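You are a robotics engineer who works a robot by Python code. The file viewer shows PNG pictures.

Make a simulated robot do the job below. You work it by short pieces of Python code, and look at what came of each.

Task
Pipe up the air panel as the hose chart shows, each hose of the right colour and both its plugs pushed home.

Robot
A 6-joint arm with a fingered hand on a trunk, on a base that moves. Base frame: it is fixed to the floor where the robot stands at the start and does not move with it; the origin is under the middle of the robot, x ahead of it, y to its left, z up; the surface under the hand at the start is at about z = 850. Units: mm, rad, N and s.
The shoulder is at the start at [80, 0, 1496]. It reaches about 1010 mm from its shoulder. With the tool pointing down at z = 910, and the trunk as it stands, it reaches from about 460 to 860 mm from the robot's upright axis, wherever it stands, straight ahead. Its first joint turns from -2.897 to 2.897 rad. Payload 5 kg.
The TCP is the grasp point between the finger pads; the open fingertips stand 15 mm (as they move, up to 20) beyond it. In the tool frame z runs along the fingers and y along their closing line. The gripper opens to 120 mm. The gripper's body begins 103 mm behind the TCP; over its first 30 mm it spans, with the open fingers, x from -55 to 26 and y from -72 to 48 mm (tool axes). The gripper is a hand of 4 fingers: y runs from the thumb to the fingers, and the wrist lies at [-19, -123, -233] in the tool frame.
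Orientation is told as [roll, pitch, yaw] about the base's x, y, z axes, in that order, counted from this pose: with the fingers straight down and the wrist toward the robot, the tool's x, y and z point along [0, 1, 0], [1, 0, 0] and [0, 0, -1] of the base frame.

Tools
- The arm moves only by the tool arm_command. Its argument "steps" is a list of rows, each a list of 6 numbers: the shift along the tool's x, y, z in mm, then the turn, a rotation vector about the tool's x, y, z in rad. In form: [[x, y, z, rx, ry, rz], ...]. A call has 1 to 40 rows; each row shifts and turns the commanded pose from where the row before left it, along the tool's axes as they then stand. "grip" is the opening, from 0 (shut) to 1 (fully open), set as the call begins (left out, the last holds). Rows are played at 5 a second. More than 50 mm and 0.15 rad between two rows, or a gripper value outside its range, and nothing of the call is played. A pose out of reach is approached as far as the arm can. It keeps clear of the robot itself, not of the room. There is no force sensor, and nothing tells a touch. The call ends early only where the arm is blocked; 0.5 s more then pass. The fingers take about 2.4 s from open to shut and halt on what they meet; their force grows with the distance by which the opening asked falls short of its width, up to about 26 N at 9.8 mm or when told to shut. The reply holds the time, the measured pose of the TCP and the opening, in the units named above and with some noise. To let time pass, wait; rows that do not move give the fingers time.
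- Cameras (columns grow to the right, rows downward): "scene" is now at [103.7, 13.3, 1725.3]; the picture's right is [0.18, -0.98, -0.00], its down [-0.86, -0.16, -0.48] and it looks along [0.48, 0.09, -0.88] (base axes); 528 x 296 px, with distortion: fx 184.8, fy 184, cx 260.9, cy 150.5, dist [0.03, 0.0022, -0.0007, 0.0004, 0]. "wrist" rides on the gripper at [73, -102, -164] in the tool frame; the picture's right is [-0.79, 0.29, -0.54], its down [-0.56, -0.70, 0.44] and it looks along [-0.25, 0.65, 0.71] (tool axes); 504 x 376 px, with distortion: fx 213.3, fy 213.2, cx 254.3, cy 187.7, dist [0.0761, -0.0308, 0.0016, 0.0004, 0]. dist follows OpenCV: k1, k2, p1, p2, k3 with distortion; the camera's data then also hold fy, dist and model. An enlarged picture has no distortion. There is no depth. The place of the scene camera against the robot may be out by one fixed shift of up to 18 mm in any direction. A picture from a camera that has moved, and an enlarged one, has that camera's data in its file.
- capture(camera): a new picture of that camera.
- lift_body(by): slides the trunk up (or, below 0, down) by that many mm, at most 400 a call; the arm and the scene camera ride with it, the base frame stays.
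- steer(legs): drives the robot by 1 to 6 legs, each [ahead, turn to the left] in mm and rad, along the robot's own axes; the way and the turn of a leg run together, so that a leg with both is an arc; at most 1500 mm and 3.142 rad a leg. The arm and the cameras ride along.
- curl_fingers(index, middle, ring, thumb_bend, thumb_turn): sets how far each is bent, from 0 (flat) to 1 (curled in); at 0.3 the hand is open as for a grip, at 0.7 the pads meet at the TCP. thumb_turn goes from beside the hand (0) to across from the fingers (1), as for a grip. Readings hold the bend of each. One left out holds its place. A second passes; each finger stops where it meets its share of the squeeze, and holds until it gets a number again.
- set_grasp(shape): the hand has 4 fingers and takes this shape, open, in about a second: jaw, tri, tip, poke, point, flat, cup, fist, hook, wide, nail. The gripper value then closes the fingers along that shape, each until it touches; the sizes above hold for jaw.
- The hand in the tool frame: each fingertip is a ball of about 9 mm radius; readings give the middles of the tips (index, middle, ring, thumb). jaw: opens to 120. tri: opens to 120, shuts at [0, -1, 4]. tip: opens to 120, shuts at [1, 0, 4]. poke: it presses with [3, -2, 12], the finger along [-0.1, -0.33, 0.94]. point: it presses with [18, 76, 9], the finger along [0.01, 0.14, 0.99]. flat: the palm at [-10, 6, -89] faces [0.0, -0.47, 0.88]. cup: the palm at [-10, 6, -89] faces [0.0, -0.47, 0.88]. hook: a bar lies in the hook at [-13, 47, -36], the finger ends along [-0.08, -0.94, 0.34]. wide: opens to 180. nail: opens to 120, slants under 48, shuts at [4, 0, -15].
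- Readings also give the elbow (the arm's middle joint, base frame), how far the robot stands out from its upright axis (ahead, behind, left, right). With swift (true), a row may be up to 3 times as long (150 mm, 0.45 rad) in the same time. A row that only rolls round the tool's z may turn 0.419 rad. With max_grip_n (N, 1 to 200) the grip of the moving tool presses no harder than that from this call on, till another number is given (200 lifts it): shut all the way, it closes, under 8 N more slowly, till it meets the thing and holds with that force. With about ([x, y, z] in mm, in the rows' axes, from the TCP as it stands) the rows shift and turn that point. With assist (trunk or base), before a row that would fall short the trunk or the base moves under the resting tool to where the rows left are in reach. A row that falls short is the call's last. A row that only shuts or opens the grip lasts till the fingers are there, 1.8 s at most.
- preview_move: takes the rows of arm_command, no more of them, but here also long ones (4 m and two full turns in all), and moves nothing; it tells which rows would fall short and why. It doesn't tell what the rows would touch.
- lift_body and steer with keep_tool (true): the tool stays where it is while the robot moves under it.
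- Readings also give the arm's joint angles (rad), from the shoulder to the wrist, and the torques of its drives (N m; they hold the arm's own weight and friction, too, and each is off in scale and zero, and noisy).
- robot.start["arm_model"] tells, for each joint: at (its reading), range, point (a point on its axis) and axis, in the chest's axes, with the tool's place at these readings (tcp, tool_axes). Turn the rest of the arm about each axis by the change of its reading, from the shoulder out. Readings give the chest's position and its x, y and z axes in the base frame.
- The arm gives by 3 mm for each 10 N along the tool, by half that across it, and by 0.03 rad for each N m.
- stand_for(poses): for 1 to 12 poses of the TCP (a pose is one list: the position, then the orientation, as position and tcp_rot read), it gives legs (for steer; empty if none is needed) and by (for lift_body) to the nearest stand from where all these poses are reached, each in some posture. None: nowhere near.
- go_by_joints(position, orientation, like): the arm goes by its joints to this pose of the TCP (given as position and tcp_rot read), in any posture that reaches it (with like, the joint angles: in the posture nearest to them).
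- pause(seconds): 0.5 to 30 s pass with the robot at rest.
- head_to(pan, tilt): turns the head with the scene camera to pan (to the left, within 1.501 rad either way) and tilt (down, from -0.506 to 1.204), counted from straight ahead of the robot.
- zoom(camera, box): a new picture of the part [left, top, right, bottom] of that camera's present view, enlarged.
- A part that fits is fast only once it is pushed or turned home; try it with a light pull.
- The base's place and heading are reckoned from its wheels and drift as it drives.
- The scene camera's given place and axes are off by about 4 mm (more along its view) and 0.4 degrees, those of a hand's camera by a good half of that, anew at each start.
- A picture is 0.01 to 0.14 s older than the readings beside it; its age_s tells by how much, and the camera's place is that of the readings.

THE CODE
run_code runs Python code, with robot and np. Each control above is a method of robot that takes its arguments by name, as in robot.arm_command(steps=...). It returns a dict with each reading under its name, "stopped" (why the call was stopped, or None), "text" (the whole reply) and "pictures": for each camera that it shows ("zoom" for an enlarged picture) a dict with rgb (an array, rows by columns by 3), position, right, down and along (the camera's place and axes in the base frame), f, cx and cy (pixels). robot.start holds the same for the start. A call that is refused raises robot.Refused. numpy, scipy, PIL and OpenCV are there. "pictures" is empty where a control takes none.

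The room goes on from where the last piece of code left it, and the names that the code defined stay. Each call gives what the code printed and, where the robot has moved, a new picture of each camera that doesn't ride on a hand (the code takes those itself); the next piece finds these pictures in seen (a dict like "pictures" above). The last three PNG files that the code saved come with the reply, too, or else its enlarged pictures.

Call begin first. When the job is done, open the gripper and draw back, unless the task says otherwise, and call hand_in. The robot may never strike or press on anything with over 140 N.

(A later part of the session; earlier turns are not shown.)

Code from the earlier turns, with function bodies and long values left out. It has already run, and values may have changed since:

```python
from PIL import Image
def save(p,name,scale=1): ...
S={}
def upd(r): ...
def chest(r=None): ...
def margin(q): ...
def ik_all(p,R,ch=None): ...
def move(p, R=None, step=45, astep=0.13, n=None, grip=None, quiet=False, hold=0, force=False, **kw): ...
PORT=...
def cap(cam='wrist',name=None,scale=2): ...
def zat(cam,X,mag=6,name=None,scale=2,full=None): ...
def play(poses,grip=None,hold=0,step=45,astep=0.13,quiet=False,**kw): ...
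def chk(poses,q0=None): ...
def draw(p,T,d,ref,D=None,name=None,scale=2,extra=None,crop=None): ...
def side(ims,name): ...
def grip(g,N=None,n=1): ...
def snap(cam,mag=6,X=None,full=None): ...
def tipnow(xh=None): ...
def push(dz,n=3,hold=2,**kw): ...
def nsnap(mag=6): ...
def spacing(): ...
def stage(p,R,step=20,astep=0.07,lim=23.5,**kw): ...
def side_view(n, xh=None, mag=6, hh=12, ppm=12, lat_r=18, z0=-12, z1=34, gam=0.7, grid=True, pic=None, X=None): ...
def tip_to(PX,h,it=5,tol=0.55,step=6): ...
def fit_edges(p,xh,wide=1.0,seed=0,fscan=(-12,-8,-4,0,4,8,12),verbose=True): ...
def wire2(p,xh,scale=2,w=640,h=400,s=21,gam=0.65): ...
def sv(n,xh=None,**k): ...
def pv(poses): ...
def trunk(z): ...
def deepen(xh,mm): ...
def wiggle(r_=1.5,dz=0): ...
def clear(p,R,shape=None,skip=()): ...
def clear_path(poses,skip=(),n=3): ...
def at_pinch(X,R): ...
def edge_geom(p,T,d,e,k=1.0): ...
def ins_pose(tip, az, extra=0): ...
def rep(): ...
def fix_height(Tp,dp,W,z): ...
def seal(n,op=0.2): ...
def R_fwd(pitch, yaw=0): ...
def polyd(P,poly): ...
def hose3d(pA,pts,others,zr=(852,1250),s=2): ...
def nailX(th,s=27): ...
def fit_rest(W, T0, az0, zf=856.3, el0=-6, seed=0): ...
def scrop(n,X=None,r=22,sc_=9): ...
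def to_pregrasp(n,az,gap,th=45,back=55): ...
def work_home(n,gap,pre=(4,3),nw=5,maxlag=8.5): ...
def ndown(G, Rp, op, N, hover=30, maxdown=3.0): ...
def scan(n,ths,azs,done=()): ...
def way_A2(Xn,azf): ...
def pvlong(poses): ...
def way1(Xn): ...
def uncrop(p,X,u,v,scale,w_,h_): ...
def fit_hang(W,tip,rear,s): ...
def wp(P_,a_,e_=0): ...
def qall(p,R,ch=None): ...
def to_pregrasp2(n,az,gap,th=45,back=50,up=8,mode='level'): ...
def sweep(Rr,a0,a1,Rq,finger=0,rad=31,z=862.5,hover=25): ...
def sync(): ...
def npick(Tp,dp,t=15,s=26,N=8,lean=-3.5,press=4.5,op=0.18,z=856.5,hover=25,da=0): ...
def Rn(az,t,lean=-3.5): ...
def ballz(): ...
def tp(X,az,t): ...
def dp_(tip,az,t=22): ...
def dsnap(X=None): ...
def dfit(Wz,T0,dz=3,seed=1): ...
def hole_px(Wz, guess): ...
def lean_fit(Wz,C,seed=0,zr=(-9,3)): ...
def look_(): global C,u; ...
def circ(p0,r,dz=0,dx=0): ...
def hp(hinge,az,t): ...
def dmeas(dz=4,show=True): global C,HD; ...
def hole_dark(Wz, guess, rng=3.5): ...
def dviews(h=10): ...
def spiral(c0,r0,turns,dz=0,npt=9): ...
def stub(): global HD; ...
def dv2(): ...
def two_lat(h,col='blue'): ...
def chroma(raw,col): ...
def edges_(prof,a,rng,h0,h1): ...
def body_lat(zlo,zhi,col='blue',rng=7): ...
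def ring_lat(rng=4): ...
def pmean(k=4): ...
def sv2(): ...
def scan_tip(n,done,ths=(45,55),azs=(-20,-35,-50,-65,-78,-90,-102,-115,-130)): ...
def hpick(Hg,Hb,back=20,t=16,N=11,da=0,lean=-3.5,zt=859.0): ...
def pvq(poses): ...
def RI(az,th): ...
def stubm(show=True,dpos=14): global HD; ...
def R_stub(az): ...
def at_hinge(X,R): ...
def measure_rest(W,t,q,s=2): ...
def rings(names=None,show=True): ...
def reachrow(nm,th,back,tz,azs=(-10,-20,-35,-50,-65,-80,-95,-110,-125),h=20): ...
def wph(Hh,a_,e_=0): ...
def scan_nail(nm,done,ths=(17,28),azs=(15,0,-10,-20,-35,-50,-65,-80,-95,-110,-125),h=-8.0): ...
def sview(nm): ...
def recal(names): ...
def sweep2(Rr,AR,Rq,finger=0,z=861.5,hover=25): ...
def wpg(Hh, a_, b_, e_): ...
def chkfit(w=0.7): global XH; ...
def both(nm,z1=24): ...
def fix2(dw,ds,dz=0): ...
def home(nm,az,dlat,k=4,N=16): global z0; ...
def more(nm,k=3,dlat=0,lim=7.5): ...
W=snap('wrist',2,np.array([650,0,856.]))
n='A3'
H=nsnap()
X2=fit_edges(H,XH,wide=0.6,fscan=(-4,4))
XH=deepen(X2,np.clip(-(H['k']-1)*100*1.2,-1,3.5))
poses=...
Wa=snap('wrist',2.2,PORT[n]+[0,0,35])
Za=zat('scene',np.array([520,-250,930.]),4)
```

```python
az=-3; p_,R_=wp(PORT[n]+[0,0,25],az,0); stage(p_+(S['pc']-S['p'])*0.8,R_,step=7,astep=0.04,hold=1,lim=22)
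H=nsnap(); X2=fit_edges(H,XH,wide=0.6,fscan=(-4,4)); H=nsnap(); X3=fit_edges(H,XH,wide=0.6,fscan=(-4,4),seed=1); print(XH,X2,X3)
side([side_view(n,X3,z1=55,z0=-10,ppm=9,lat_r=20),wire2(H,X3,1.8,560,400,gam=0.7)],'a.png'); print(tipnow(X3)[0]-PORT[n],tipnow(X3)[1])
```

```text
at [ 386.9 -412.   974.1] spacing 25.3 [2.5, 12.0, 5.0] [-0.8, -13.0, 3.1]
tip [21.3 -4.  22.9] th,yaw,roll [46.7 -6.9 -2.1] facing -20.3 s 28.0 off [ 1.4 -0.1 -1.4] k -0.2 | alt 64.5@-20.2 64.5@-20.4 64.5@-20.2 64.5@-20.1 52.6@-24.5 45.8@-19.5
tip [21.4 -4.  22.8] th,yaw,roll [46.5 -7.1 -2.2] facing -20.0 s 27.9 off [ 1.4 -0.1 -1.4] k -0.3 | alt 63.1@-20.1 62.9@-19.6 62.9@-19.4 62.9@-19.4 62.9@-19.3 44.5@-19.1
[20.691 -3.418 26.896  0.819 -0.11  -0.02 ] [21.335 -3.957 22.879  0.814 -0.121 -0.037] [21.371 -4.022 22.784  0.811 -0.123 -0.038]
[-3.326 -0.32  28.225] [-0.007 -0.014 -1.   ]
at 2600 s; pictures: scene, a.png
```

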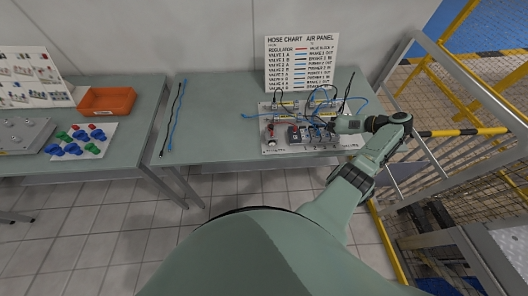

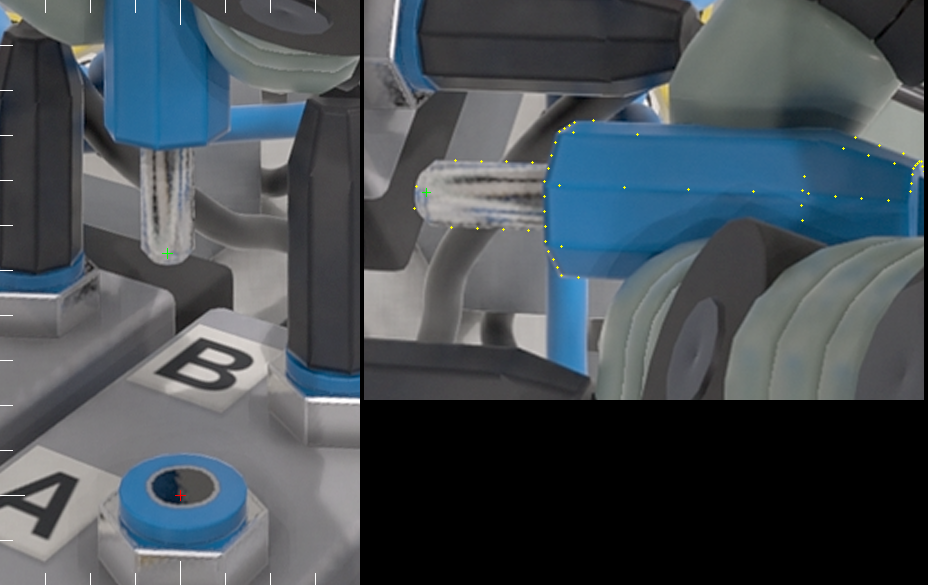

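```python
XH=X3; p_,R_=wp(PORT[n]+[0,0,12],az,0); print(clear(*wp(PORT[n]+[0,0,-14],az,0),skip=(n,))); stage(p_+(S['pc']-S['p'])*0.8,R_,step=5,astep=0.04,hold=1,lim=22)
PX=PORT[n]+np.array([0.6,0,0]); tip_to(PX,4.5); side(both(n,z1=26),'a.png'); print(S['lats'])
```

```text
[(5.0, 'port A2', 1), (5.7, 'port A4', 4), (9.9, 'valves', 3)]
at [ 389.2 -409.2  957.4] spacing 25.3 [2.5, 12.0, 5.0] [-0.8, -13.0, 3.1]
tip rel [ 0.315 -1.361  3.121] dir [ 0.001  0.001 -1.   ] its 4
[[ 0.502 -0.865]
 [-0.616 -0.787]]
at 2605 s; pictures: scene, a.png
```

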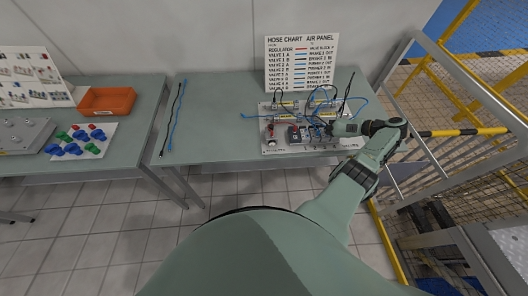

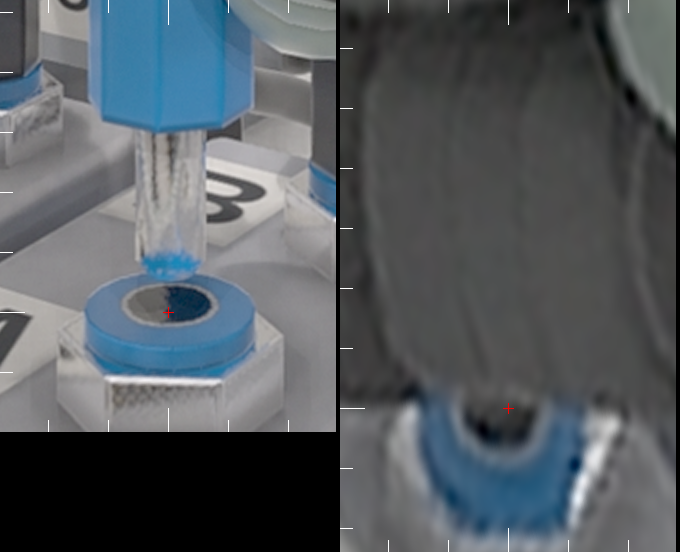

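```python
ims=[]; l0=S['p'][2]-S['pc'][2]; print(l0)
for dz in (2.0,2.0,2.0):
    push(dz,n=2,hold=1); ims.append(sv(n,None,z1=22))
    if spacing()<22.5 or S['p'][2]-S['pc'][2]-l0>3.5: break
side(ims,'a.png')
```

```text
-2.7452132676647807
p [ 392.1 -411.7  949.7] lag [ 1.651  2.209 -0.045] [2.5, 12.0, 5.0] [-0.8, -13.0, 3.1] tq 28.93 8.06 
p [ 392.4 -412.8  946.5] lag [ 1.951  1.109 -1.245] [2.5, 12.0, 5.0] [-0.8, -13.0, 3.1] tq 27.75 8.86 
p [ 390.6 -412.7  944.7] lag [ 0.151  1.209 -1.045] [2.5, 12.0, 5.0] [-0.8, -13.0, 3.1] tq 28.21 8.29
at 2608 s; pictures: scene, a.png
```

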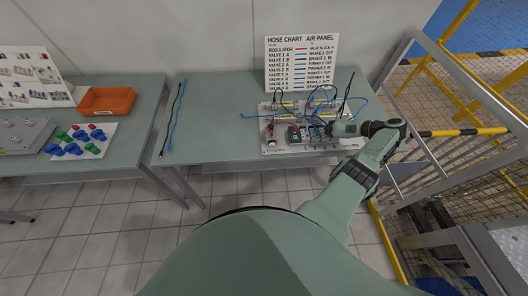

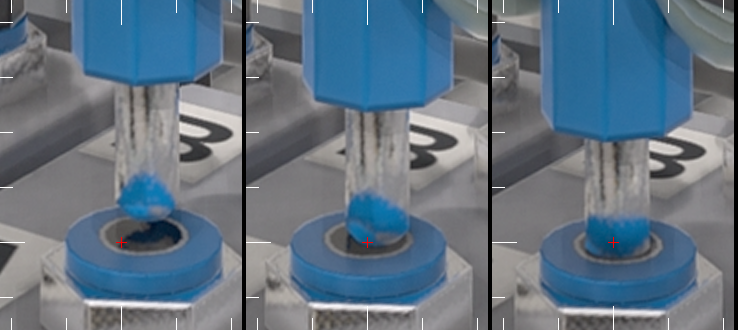

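```python
ims=[]; z0=S['p'][2]
for dz in (3,3,3,3):
    push(dz,n=2,hold=1)
    if spacing()<22.5 or S['p'][2]-S['pc'][2]-l0>6: break
ims.append(sv(n,None,z1=26)); grip(0,16,0)
for i in range(3):
    lag=S['p'][2]-S['pc'][2]; wiggle(1.8,1.5 if lag<6.5 else 0.5); ims.append(sv(n,None,z1=26))
    if spacing()<22.5: break
print('travel %.1f'%(z0-S['p'][2]),spacing()); side(ims,'a.png')
```

```text
p [ 390.9 -410.8  941.8] lag [ 0.451  3.109 -0.945] [2.1, 13.1, 4.6] [-2.1, -12.7, 2.8] tq 27.16 7.09 
p [ 391.2 -411.9  941.1] lag [0.751 2.009 1.355] [2.1, 13.1, 4.6] [-2.1, -12.7, 2.8] tq 26.01 6.8 
p [ 391.2 -412.1  939.6] lag [0.751 1.809 2.855] [2.1, 13.1, 4.6] [-2.1, -12.7, 2.8] tq 25.62 7.02 
p [ 391.2 -412.7  936.7] lag [0.751 1.209 2.955] [2.1, 13.1, 4.6] [-2.1, -12.7, 2.8] tq 22.74 5.91 
grip 0 w 8.7 [2.1, 13.1, 4.6] [-2.1, -12.7, 2.8]
p [ 390.6 -413.7  936.9] lag [0.151 0.209 4.655] [2.1, 13.1, 4.6] [-1.2, -12.0, 3.5] tq 21.6 4.66 
p [ 391. -413.  934.] lag [0.551 0.909 3.255] [2.9, 12.9, 5.1] [-1.0, -12.2, 3.0] tq 22.52 5.09 
p [ 390.1 -413.9  932.1] lag [-0.349  0.009  2.855] [2.9, 12.9, 5.1] [-0.1, -13.5, 3.1] tq 21.72 5.22 
travel 12.6 26.645074591751474
at 2617 s; pictures: scene, a.png
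```

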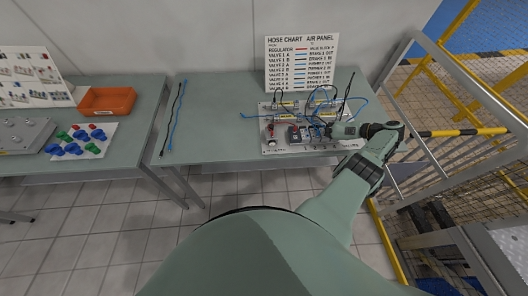

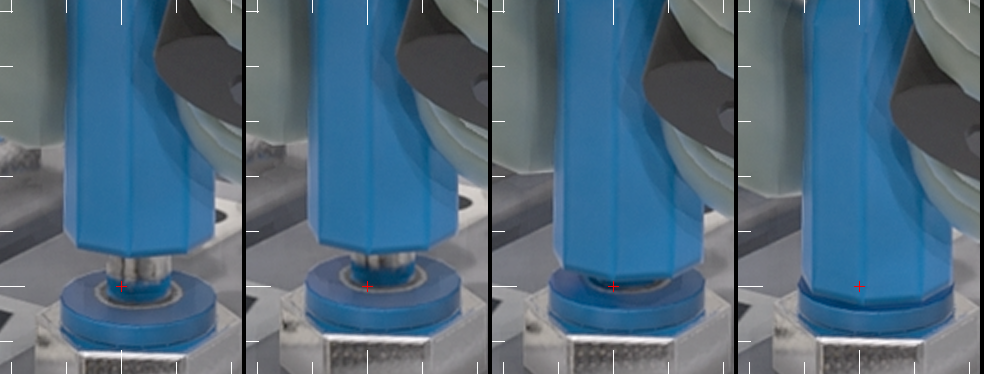

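```python
ims=[]
for i in range(2):
    wiggle(1.6,1.5); ims.append(sv(n,None,z1=26))
ims+=seal(n,op=0.17); side(ims,'a.png')
```

```text
p [ 390.  -414.2  931.9] lag [-0.449 -0.291  4.155] [2.9, 12.9, 5.1] [-0.1, -13.5, 3.1] tq 22.76 4.87 
p [ 391.  -413.8  931.8] lag [0.551 0.109 5.555] [2.4, 12.7, 5.4] [-1.0, -12.6, 2.6] tq 19.72 3.79 
p [ 390.8 -411.4  931.5] lag [ 0.351  2.509 -2.3  ] [3.2, 12.0, 5.2] [-0.1, -12.4, 3.2] tq 27.03 6.86 
p [ 391.2 -412.6  933.1] lag [ 0.751  1.309 -3.2  ] [2.6, 12.5, 4.3] [0.8, -13.7, 2.6] tq 29.52 7.78 
p [ 391.  -412.8  932.9] lag [ 0.551  1.109 -1.9  ] [2.6, 12.5, 4.3] [0.6, -13.9, 3.3] tq 27.68 7.61 
p [ 391.6 -412.2  931.1] lag [1.151 1.709 3.3  ] [2.6, 12.5, 4.3] [-0.4, -13.6, 3.4] tq 21.23 5.08 
p [ 392.1 -412.4  931.5] lag [1.651 1.509 0.9  ] [2.6, 12.5, 4.3] [0.0, -12.8, 3.3] tq 24.92 6.17 
grip 0.17 w 20.7 [0.0, 19.8, 4.6] [0.0, -20.4, 2.7]
at 2627 s; pictures: scene, a.png
```

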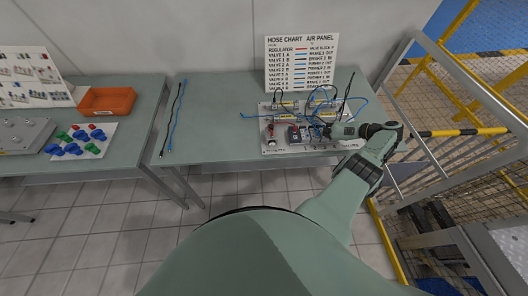

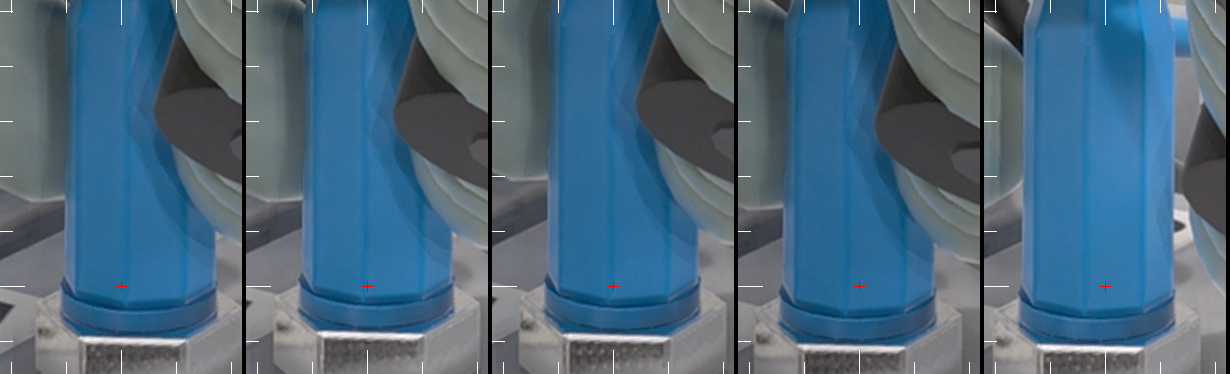

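```python
z=S['Rc'][:,2]; move(S['pc']-z*40,step=8,quiet=True); move(S['pc']+[0,20,90],step=25,quiet=True)
poses=[(np.array([400,-220,1090.]),RI(-50,60)),(np.array([520,60,1020.]),Rn(70,12))]
print(clear_path(poses),chk(poses)[0])
if pv(poses): play(poses,step=35,astep=0.12)
trunk(1470); r=upd(robot.steer(legs=[[205,0]],keep_tool=True)); print(r['robot x, y, heading'],r['stopped']); sync(); S['Rc']=S['R'].copy()
recal(['p1out','b1out','B1','A1'])
save(zat('scene',np.array([580,-200,900.]),3.6),'b.png',2)
```

```text
(94.7, 'port A3', 3) 0.15668627169213978
at [ 520.6   61.5 1020.2] err [0.6 1.5 0.2] [ 0.006  0.003 -0.007] w 21.8 q [-0.08, 0.525, 0.0, 1.672, -0.133, -1.48, 0.482]
trunk [-243.4, -1.0, 1470.8] tool off [ 0.4  2.5 -0.2] None
[-40.8, 0.4, 0.014] None
{'p1out': [0.6, 2.6], 'b1out': [0.5, 2.1], 'B1': [0.6, 1.7], 'A1': [0.4, 1.6]}
drift [0.455 2.254]
at 2640 s; pictures: scene, a.png, b.png
```

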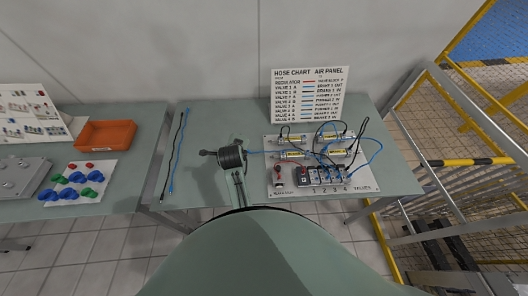

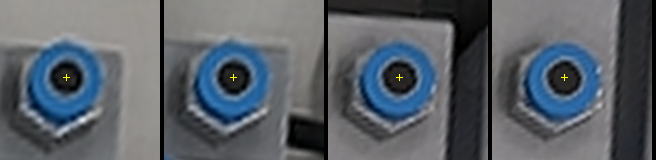

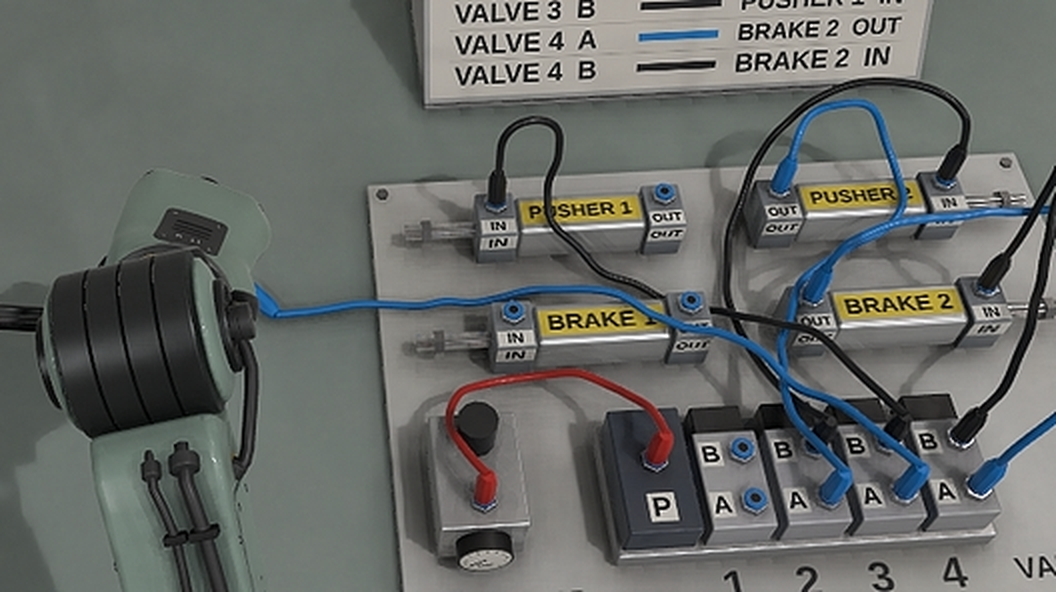

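```python
Rp=Rn(38,19); q_=(np.array([590,-18,935.]),Rp); print(chk([q_]))
play([q_],step=30,astep=0.12,hold=1,quiet=True); upd(robot.set_grasp(shape='nail')); grip(0.18,10,0)
W=snap('wrist',3,np.array([615,12,856.])); save(W,'a.png',2)
```

```text
(np.float64(0.45214333296101117), array([-0.063,  0.055,  0.   ,  1.848, -0.436, -1.266,  1.1  ]))
grip 0.18 w 22.1 [3.9, 18.4, -14.4] [3.1, -21.2, -17.2]
at 2646 s; pictures: scene, a.png
```

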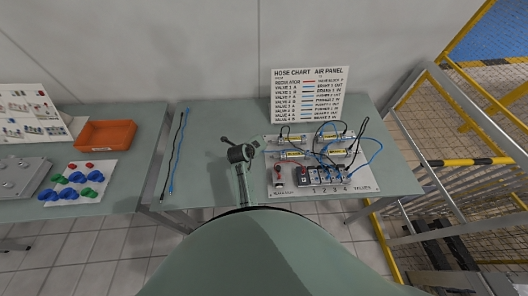

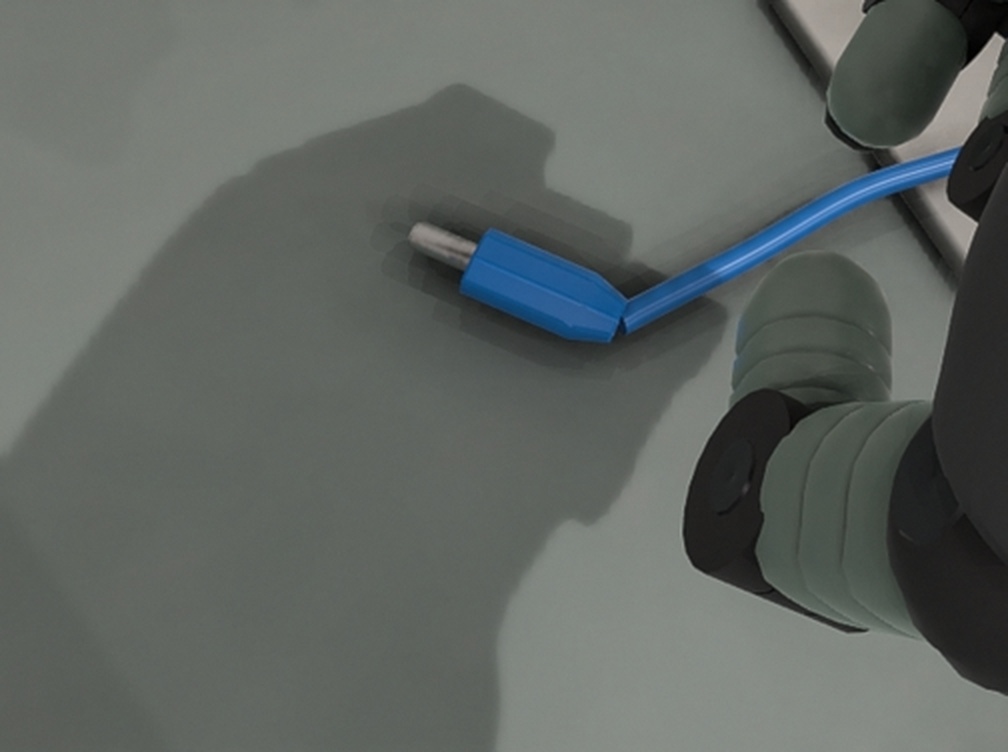

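```python
Tp,dp,im=measure_rest(W,(410,232),(622,320)); XH,H=npick(Tp,dp,t=20,s=26,N=10); side([im,wire2(H,XH,1.8,560,400,gam=0.7)],'a.png')
```

```text
len 46.9
T [651.523  11.926 855.871] az 34.9 el -1.8 score 121.4
grip 0.18 w 22.1 [4.1, 19.8, -15.6] [3.2, -21.3, -16.3]
servo left [ 0.245  0.552 -0.764] [ 0.003 -0.005  0.004] its 1
down [0.855 1.148 3.264] lag 6.2 tips z [862.773 861.649]
grip 0 w 8.4 [4.9, 10.8, -15.2] [4.0, -15.6, -18.8]
spacing 26.7
lifted, spacing 28.0
tip [27.3 -5.1  1.8] th,yaw,roll [19.3 -4.4 -3.5] facing 3.5 s 26.3 off [-2.7 -0.2  7.8] k -1.0 | alt 66.1@3.5 66.1@3.5 66.1@3.4 66.0@3.3 65.7@3.1 65.3@3.4
at 2658 s; pictures: scene, a.png
```

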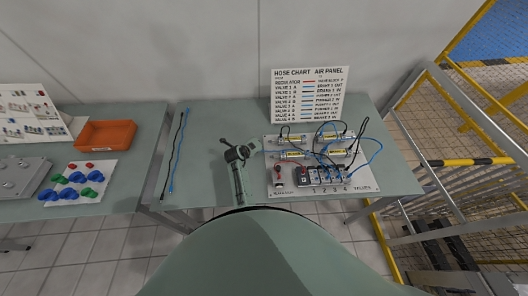

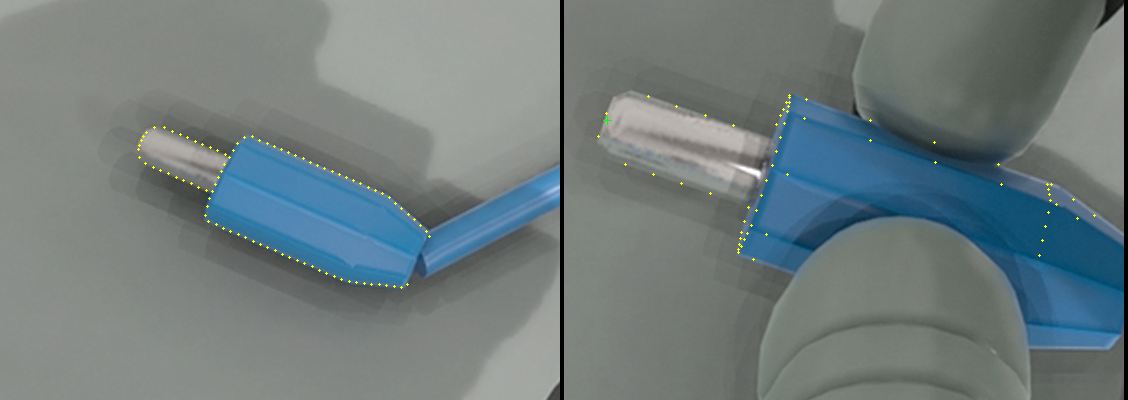

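```python
n='p1out'; HA3=PORT['A3']+[0,0,32]; T,d=tipnow(); print(T-46*d)
Wp=[((612,-18,905),-141,-85),((610,-25,950),-138,-58),((600,-45,1010),-130,-28)]
poses=[wph(*w) for w in Wp]; print([round(np.linalg.norm(np.array(w[0])-HA3)) for w in Wp],clear_path(poses),chk(poses))
if pvlong(poses):
    for q_ in poses:
        play([q_],step=12,astep=0.06,hold=0,quiet=True); print('%.1f'%spacing())
        if spacing()<24.5: break
side([chkfit()],'a.png'); Za=zat('scene',np.array([580,-200,950.]),3.6); save(Za,'c.png',2)
```

```text
[615.283 -14.387 873.601]
[452, 443, 426] (34.0, 'table', 4) (np.float64(0.23044978817913475), array([-0.247,  0.53 ,  0.   ,  1.231, -1.015, -1.777,  0.54 ]))
5 ok
27.2
27.2
27.2
tip [26.8 -3.3 -1.8] th,yaw,roll [22.  -0.6  1.4] facing -0.5 s 26.2 off [-1.6 -0.5  3.9] k -1.3 | alt 60.0@-0.5 60.0@-0.5 59.2@-1.6 58.9@1.7 53.6@4.6 48.6@0.2
at 2663 s; pictures: scene, a.png, c.png
```

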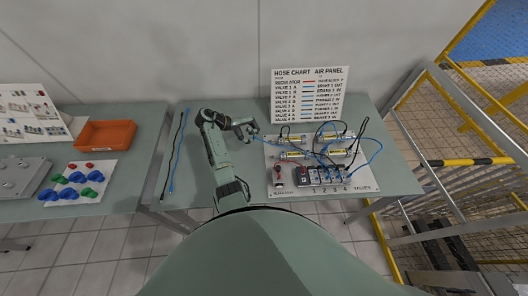

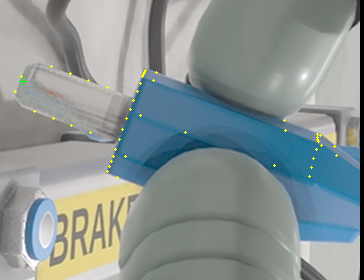

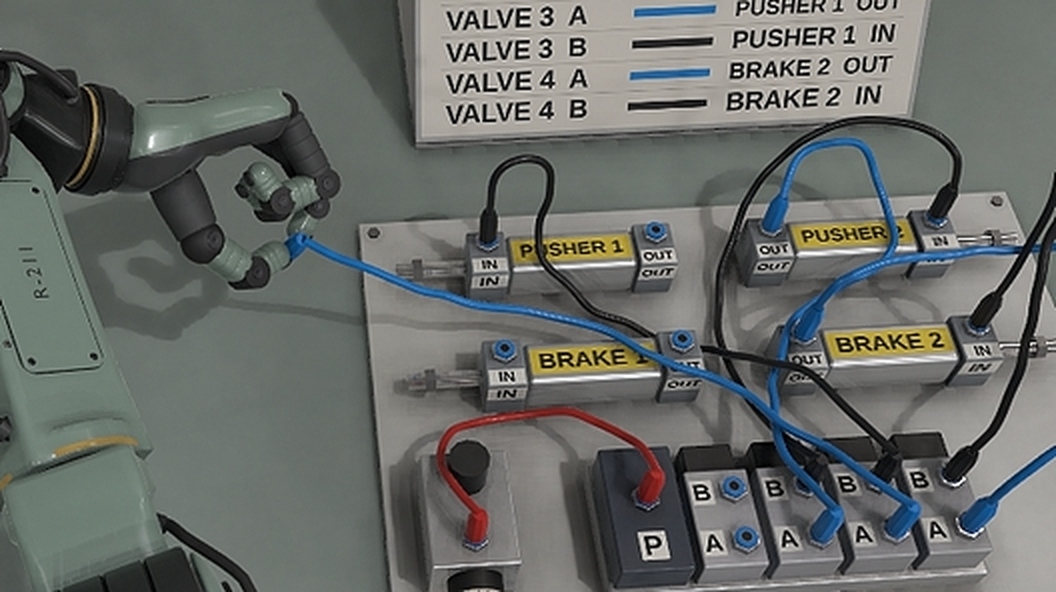

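```python
Wp=[((605,-100,1170),-125,-22),((630,-240,1280),-125,-22),((650,-400,1305),-130,-22),((660,-470,1270),-132,-22)]
poses=[wph(*w) for w in Wp]; print([round(np.linalg.norm(np.array(w[0])-HA3)) for w in Wp],clear_path(poses),chk(poses))
if pvlong(poses):
    for q_ in poses:
        play([q_],step=15,astep=0.06,hold=0,quiet=True); print('%.1f'%spacing())
        if spacing()<24.5: break
Wa=cap('wrist','b.png',2); Za=zat('scene',np.array([560,-400,1000.]),3.6); save(Za,'c.png',2)
```

```text
[438, 444, 443, 425] (122.3, 'p1rod', 1) (np.float64(0.14145684502403566), array([ 0.429,  1.044,  0.   ,  0.999, -0.833, -1.468, -0.127]))
7 ok
27.2
27.2
27.2
27.2
at 2673 s; pictures: scene, b.png, c.png
```

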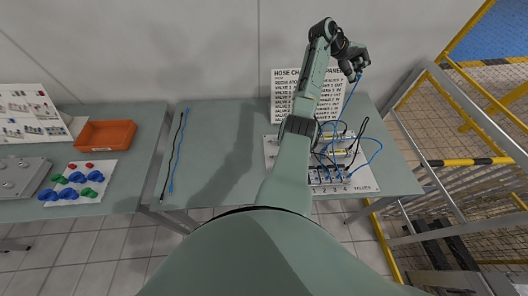

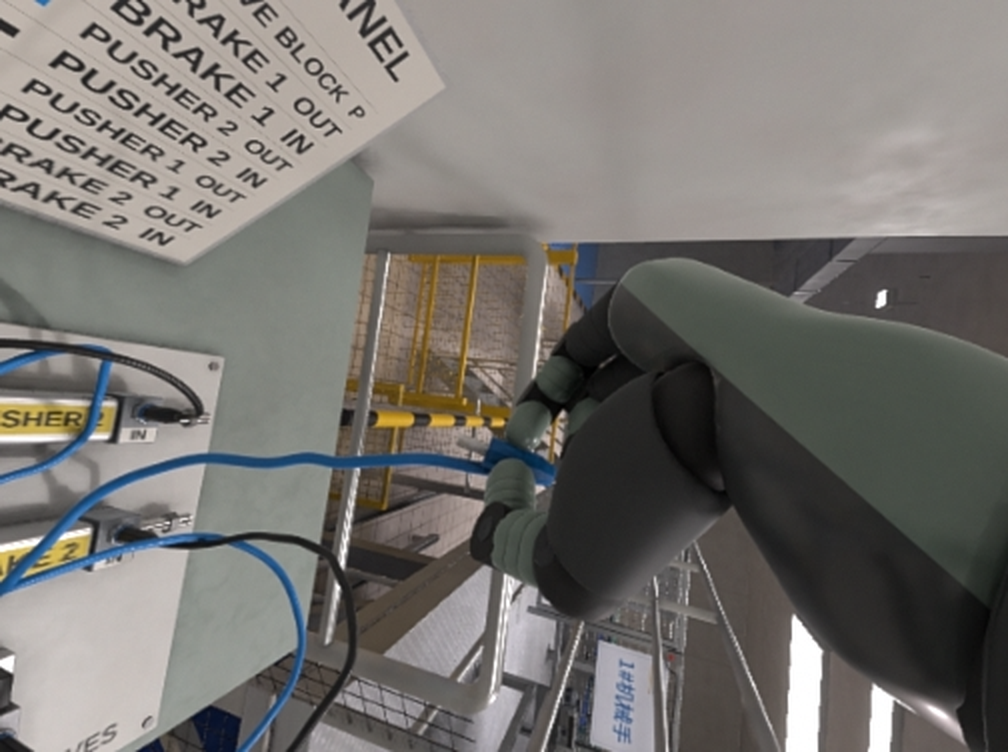

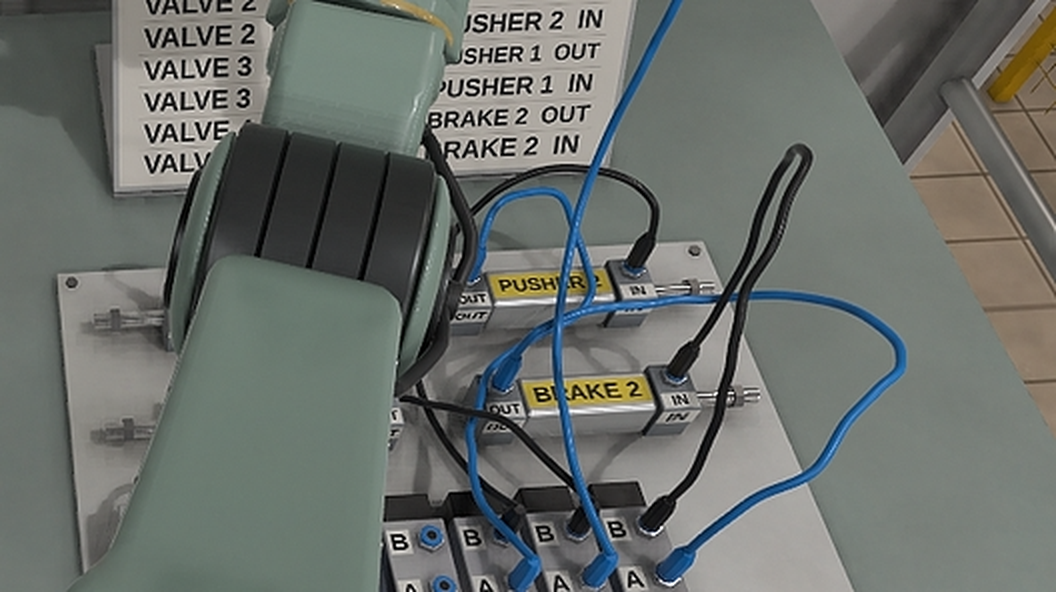

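```python
cp=chest()[0]
for az_ in (-125,-130,-135,-140):
    row=[]
    for tz in (1250,1300,1350):
        p_,R_=wp(PORT[n]+[0,0,-10],az_,0); qs=[q for q in ik_all(p_,R_,(np.array([cp[0],cp[1],tz]),np.eye(3))) if q[3]>0.2 and q[5]<0]
        row.append((round(float(margin(qs[0])),2),np.round(qs[0][[1,3,5]],2).tolist()) if qs else '--')
    print(az_,row,clear(p_,R_,skip=(n,)))
Wp=[((662,-490,1200),-132,-20),((665,-480,1130),-130,-15)]
poses=[wph(*w) for w in Wp]; print([round(np.linalg.norm(np.array(w[0])-HA3)) for w in Wp],clear_path(poses),chk(poses))
if pvlong(poses):
    for q_ in poses:
        play([q_],step=12,astep=0.06,hold=0,quiet=True); print('%.1f'%spacing())
        if spacing()<24.5: break
Wa=cap('wrist','b.png',2); Za=zat('scene',np.array([560,-400,1000.]),3.6); save(Za,'c.png',2)
```

```text
-125 [(0.56, [0.73, 1.1, -1.45]), (0.6, [0.72, 0.98, -1.41]), (0.65, [0.73, 0.82, -1.36])] [(2.3, 'port p1in', 12), (2.3, 'p1rod', 16), (12.1, 'p1', 4)]
-130 [(0.5, [0.8, 0.98, -1.51]), (0.54, [0.79, 0.84, -1.47]), (0.59, [0.83, 0.63, -1.42])] [(5.8, 'port p1in', 12), (9.7, 'p1rod', 16), (11.9, 'p1', 4)]
-135 [(0.44, [0.87, 0.83, -1.57]), (0.48, [0.89, 0.65, -1.52]), '--'] [(11.6, 'port p1in', 12), (11.9, 'p1', 4), (23.0, 'p1rod', 16)]
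-140 [(0.39, [0.97, 0.63, -1.62]), '--', '--'] [(11.9, 'p1', 4), (18.9, 'port p1in', 12), (38.4, 'p1rod', 16)]
[380, 337] (95.3, 'chart', 11) (np.float64(0.6627132584351326), array([ 0.417,  0.962,  0.   ,  0.698, -0.998, -1.212,  0.12 ]))
2 ok
27.3
27.3
at 2677 s; pictures: scene, b.png, c.png
```

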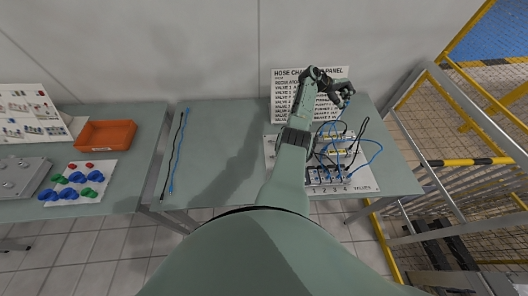

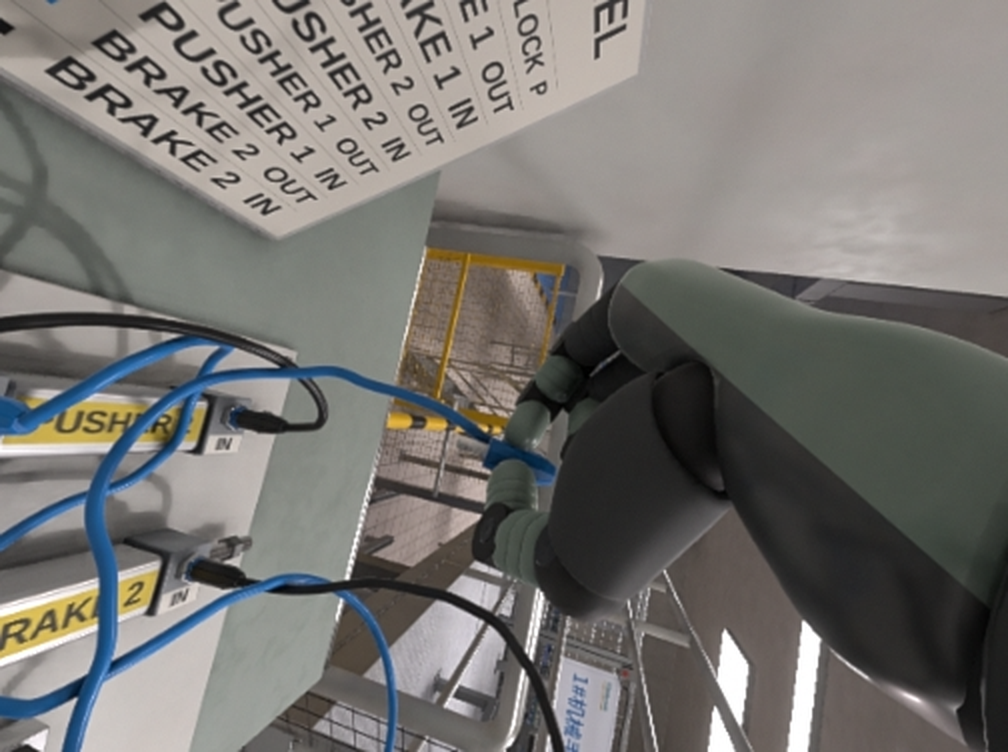

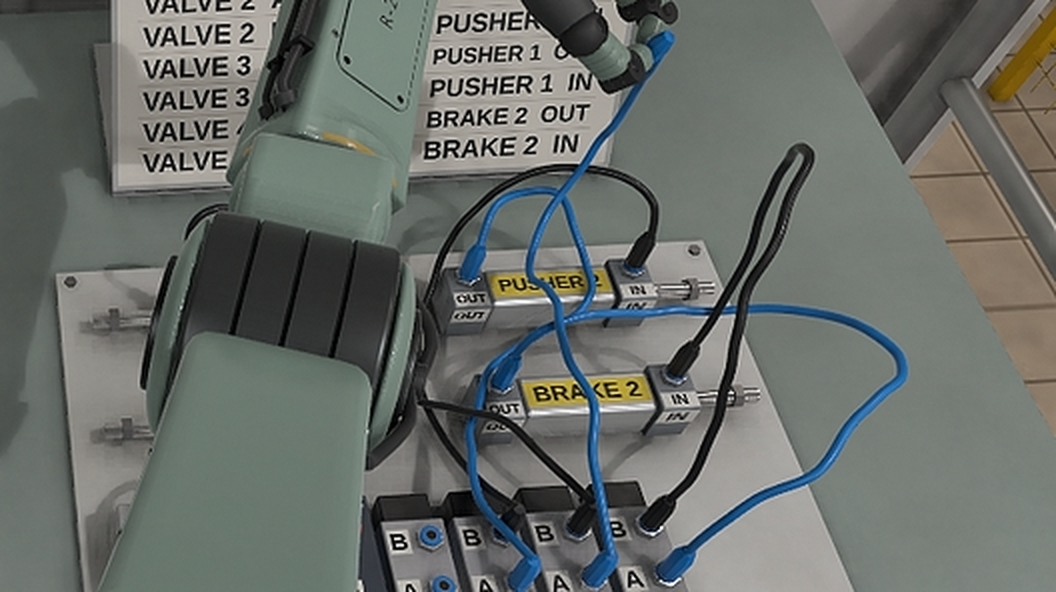

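```python
q_=wph((665,-410,1115),-130,-12); play([q_],step=10,astep=0.06,quiet=True); print(spacing())
trunk(1285); sync(); S['Rc']=S['R'].copy(); az=-136
poses=[wph((664,-350,1070),-134,-6),wph((660,-325,1020),az,0),wp(PORT[n]+[0,0,28],az,0)]
print(clear_path(poses),chk(poses+[wp(PORT[n]+[0,0,-12],az,0)]))
if pvlong(poses+[wp(PORT[n]+[0,0,-12],az,0)]):
    for q_ in poses:
        play([q_],step=9,astep=0.05,hold=0,quiet=True); print('%.1f'%spacing())
        if spacing()<24.5: break
side([chkfit()],'a.png'); Wa=snap('wrist',2,PORT[n]+[0,0,30]); save(Wa,'b.png',2); Za=zat('scene',np.array([600,-350,950.]),4); save(Za,'c.png',2)
```

```text
27.345566368243322
trunk [-40.6, 2.6, 1285.5] tool off [0.176 0.275 0.551] None
(40.3, 'port p1in', 12) (np.float64(0.4069318033291802), array([ 0.158,  0.906,  0.   ,  0.657, -1.274, -1.541,  0.247]))
4 ok
27.3
27.3
27.3
tip [28.3 -4.3 -3.4] th,yaw,roll [21. -3. -2.] facing 1.4 s 27.1 off [-0.8 -0.1  2. ] k -0.4 | alt 62.2@1.3 62.1@1.0 61.9@0.8 61.7@0.1 61.5@0.9 61.5@-0.2
at 2688 s; pictures: scene, a.png, b.png, c.png
```

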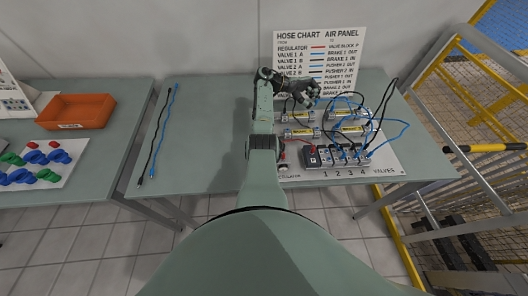

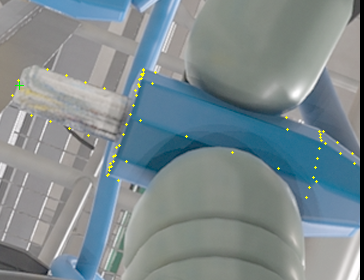

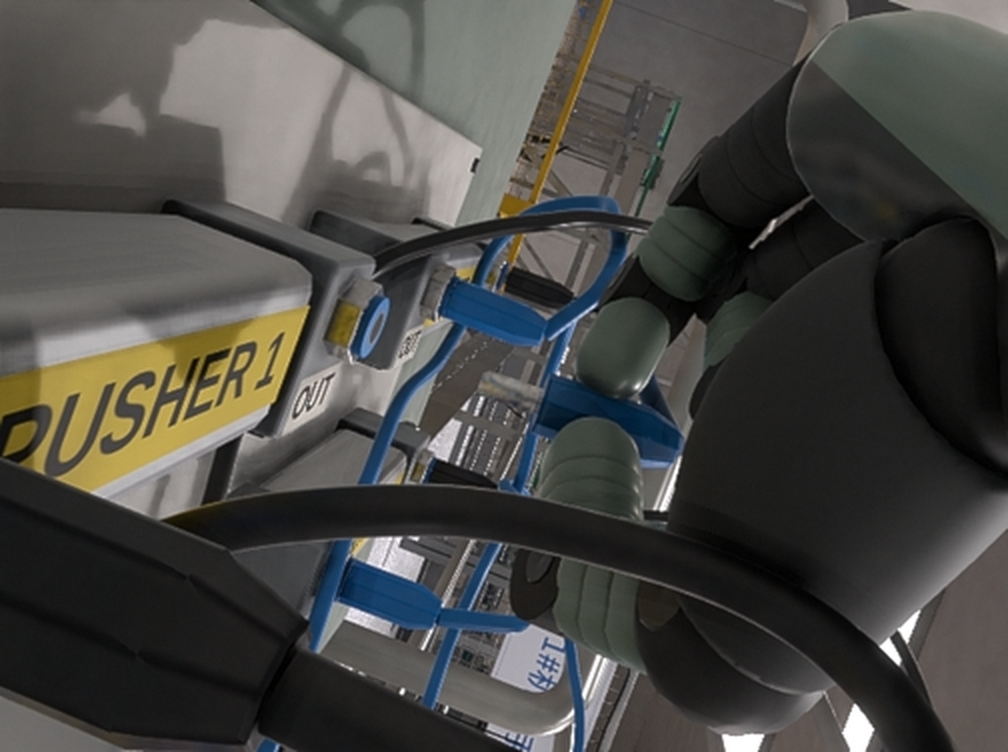

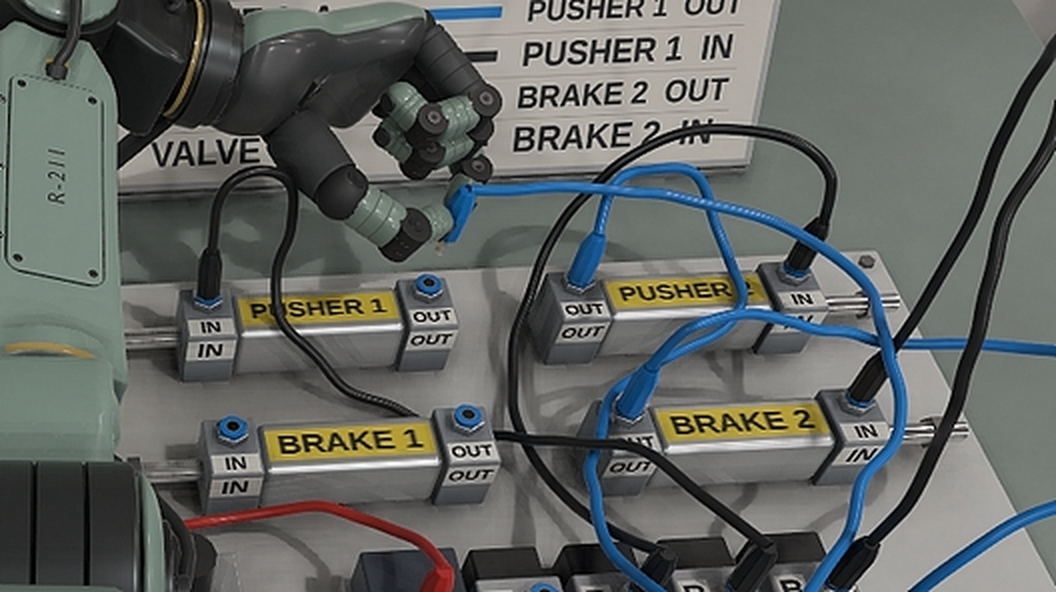

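```python
p_,R_=wp(PORT[n]+[0,0,7],az,0); stage(p_+(S['pc']-S['p'])*0.8,R_,step=5,astep=0.04,hold=2); side(both(n,z1=28),'a.png'); print(S['lats'])
```

```text
at [ 650.  -329.9  937.1] spacing 27.3 [4.5, 10.9, -13.8] [3.2, -16.3, -16.3]
[[-0.962  0.273]
 [-0.477 -0.879]]
at 2689 s; pictures: scene, a.png
```

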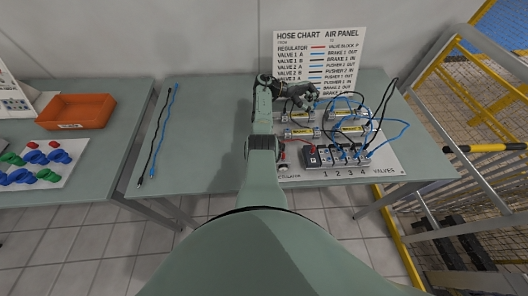

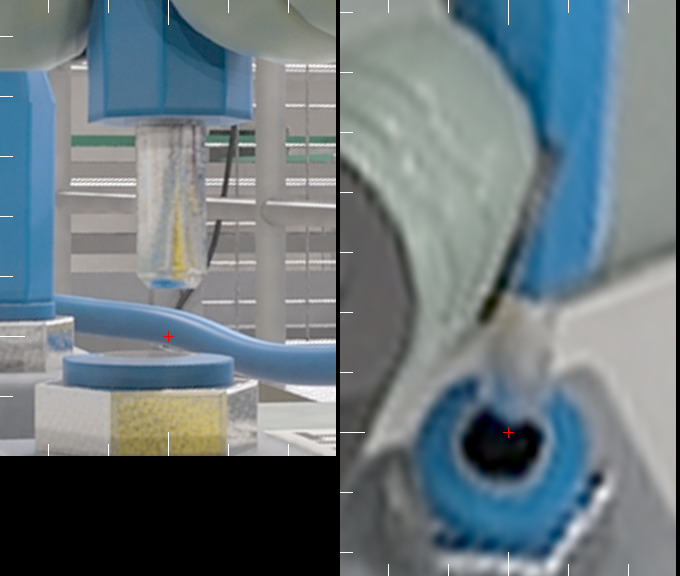

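```python
fix2(1.9,1.4,3.5); side(both(n,z1=24),'a.png')
```

```text
off [-2.104 -0.451]
at 2690 s; pictures: scene, a.png
```

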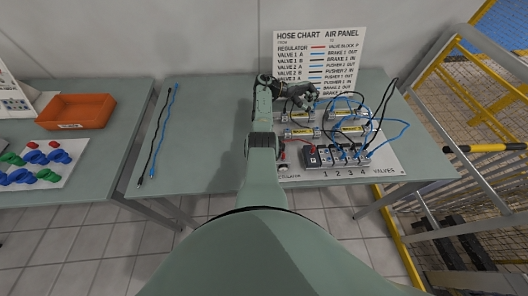

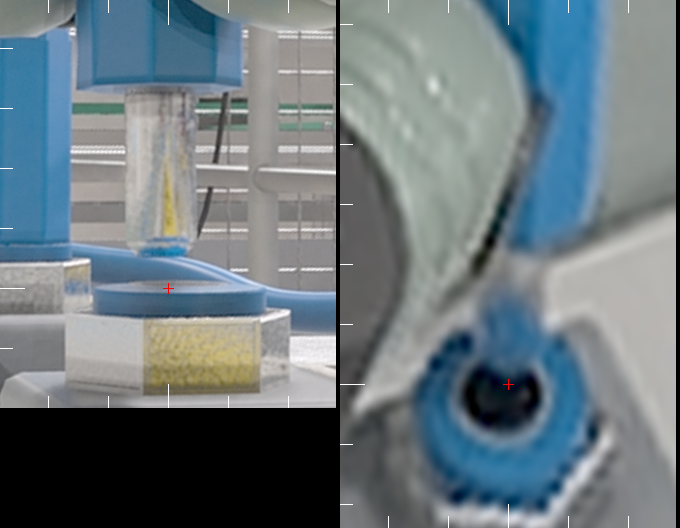

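```python
fix2(-1.2,0.7,0.5); side(both(n,z1=24),'a.png')
```

```text
off [ 0.88  -1.274]
at 2691 s; pictures: scene, a.png
```

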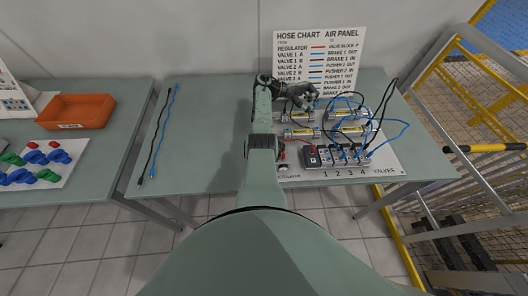

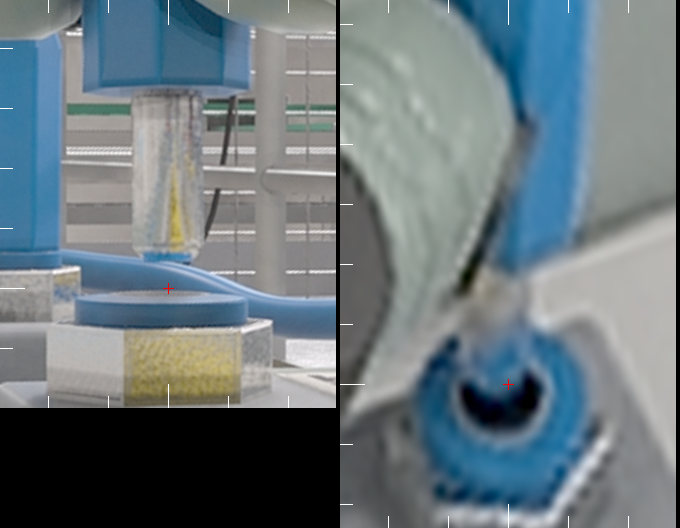

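```python
def pin(nm,steps=(2.5,2.5,2.5,2.5,2.5,2,1.5),lim=4.4):
    l0=np.mean([pmean(1)[2]-S['pc'][2] for i in range(2)]); print('l0',l0); ims=[]
    for dz in steps:
        push(dz,n=2,hold=1); ims.append(sv(nm,None,lat_r=9))
        if spacing()<23.5 or S['p'][2]-S['pc'][2]-l0>lim: break
    side(ims,'a.png'); print(spacing())
fix2(0.25,-0.15,0); pin(n,steps=(2.5,2.5,2.5),lim=3.2)
```

```text
off [-0.183  0.27 ]
l0 -1.6460392471478826
p [ 651.6 -329.2  932.4] lag [-1.558  0.87  -1.046] [4.5, 10.9, -13.8] [3.2, -16.3, -16.3] tq 28.41 9.25 
p [ 651.4 -328.6  929.1] lag [-1.758  1.47  -1.846] [4.9, 10.5, -14.4] [3.2, -16.3, -16.3] tq 28.21 8.89 
p [ 651.2 -328.1  927.6] lag [-1.958  1.97  -0.846] [4.9, 10.5, -14.4] [2.4, -14.5, -17.4] tq 26.58 8.39 
25.30316185775999
at 2695 s; pictures: scene, a.png
```

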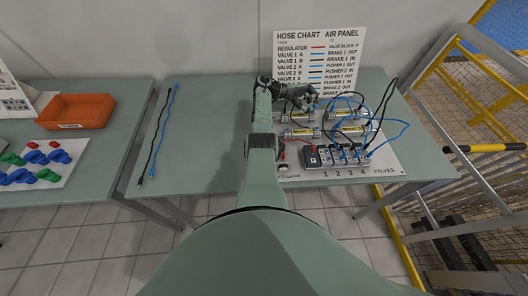

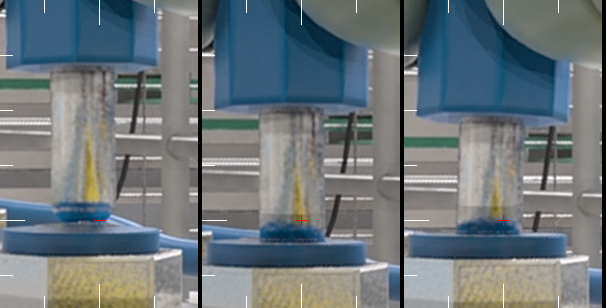

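```python
pin(n,steps=(2.5,2.5,2,1.5),lim=3.4)
```

```text
l0 -1.04603924714786
p [ 650.9 -327.9  926.2] lag [-2.258  2.17   0.254] [4.9, 10.5, -14.4] [2.4, -14.5, -17.4] tq 25.1 7.65 
p [ 651.4 -327.5  924. ] lag [-1.758  2.57   0.554] [4.9, 10.5, -14.4] [2.2, -15.2, -17.3] tq 25.65 7.46 
p [ 651.6 -327.6  922.1] lag [-1.558  2.47   0.654] [4.9, 10.5, -14.4] [2.2, -15.2, -17.3] tq 24.62 6.82 
p [ 651.2 -327.7  921.6] lag [-1.958  2.37   1.654] [4.9, 10.5, -14.4] [2.2, -15.2, -17.3] tq 24.25 6.05 
26.003653589447772
at 2698 s; pictures: scene, a.png
```

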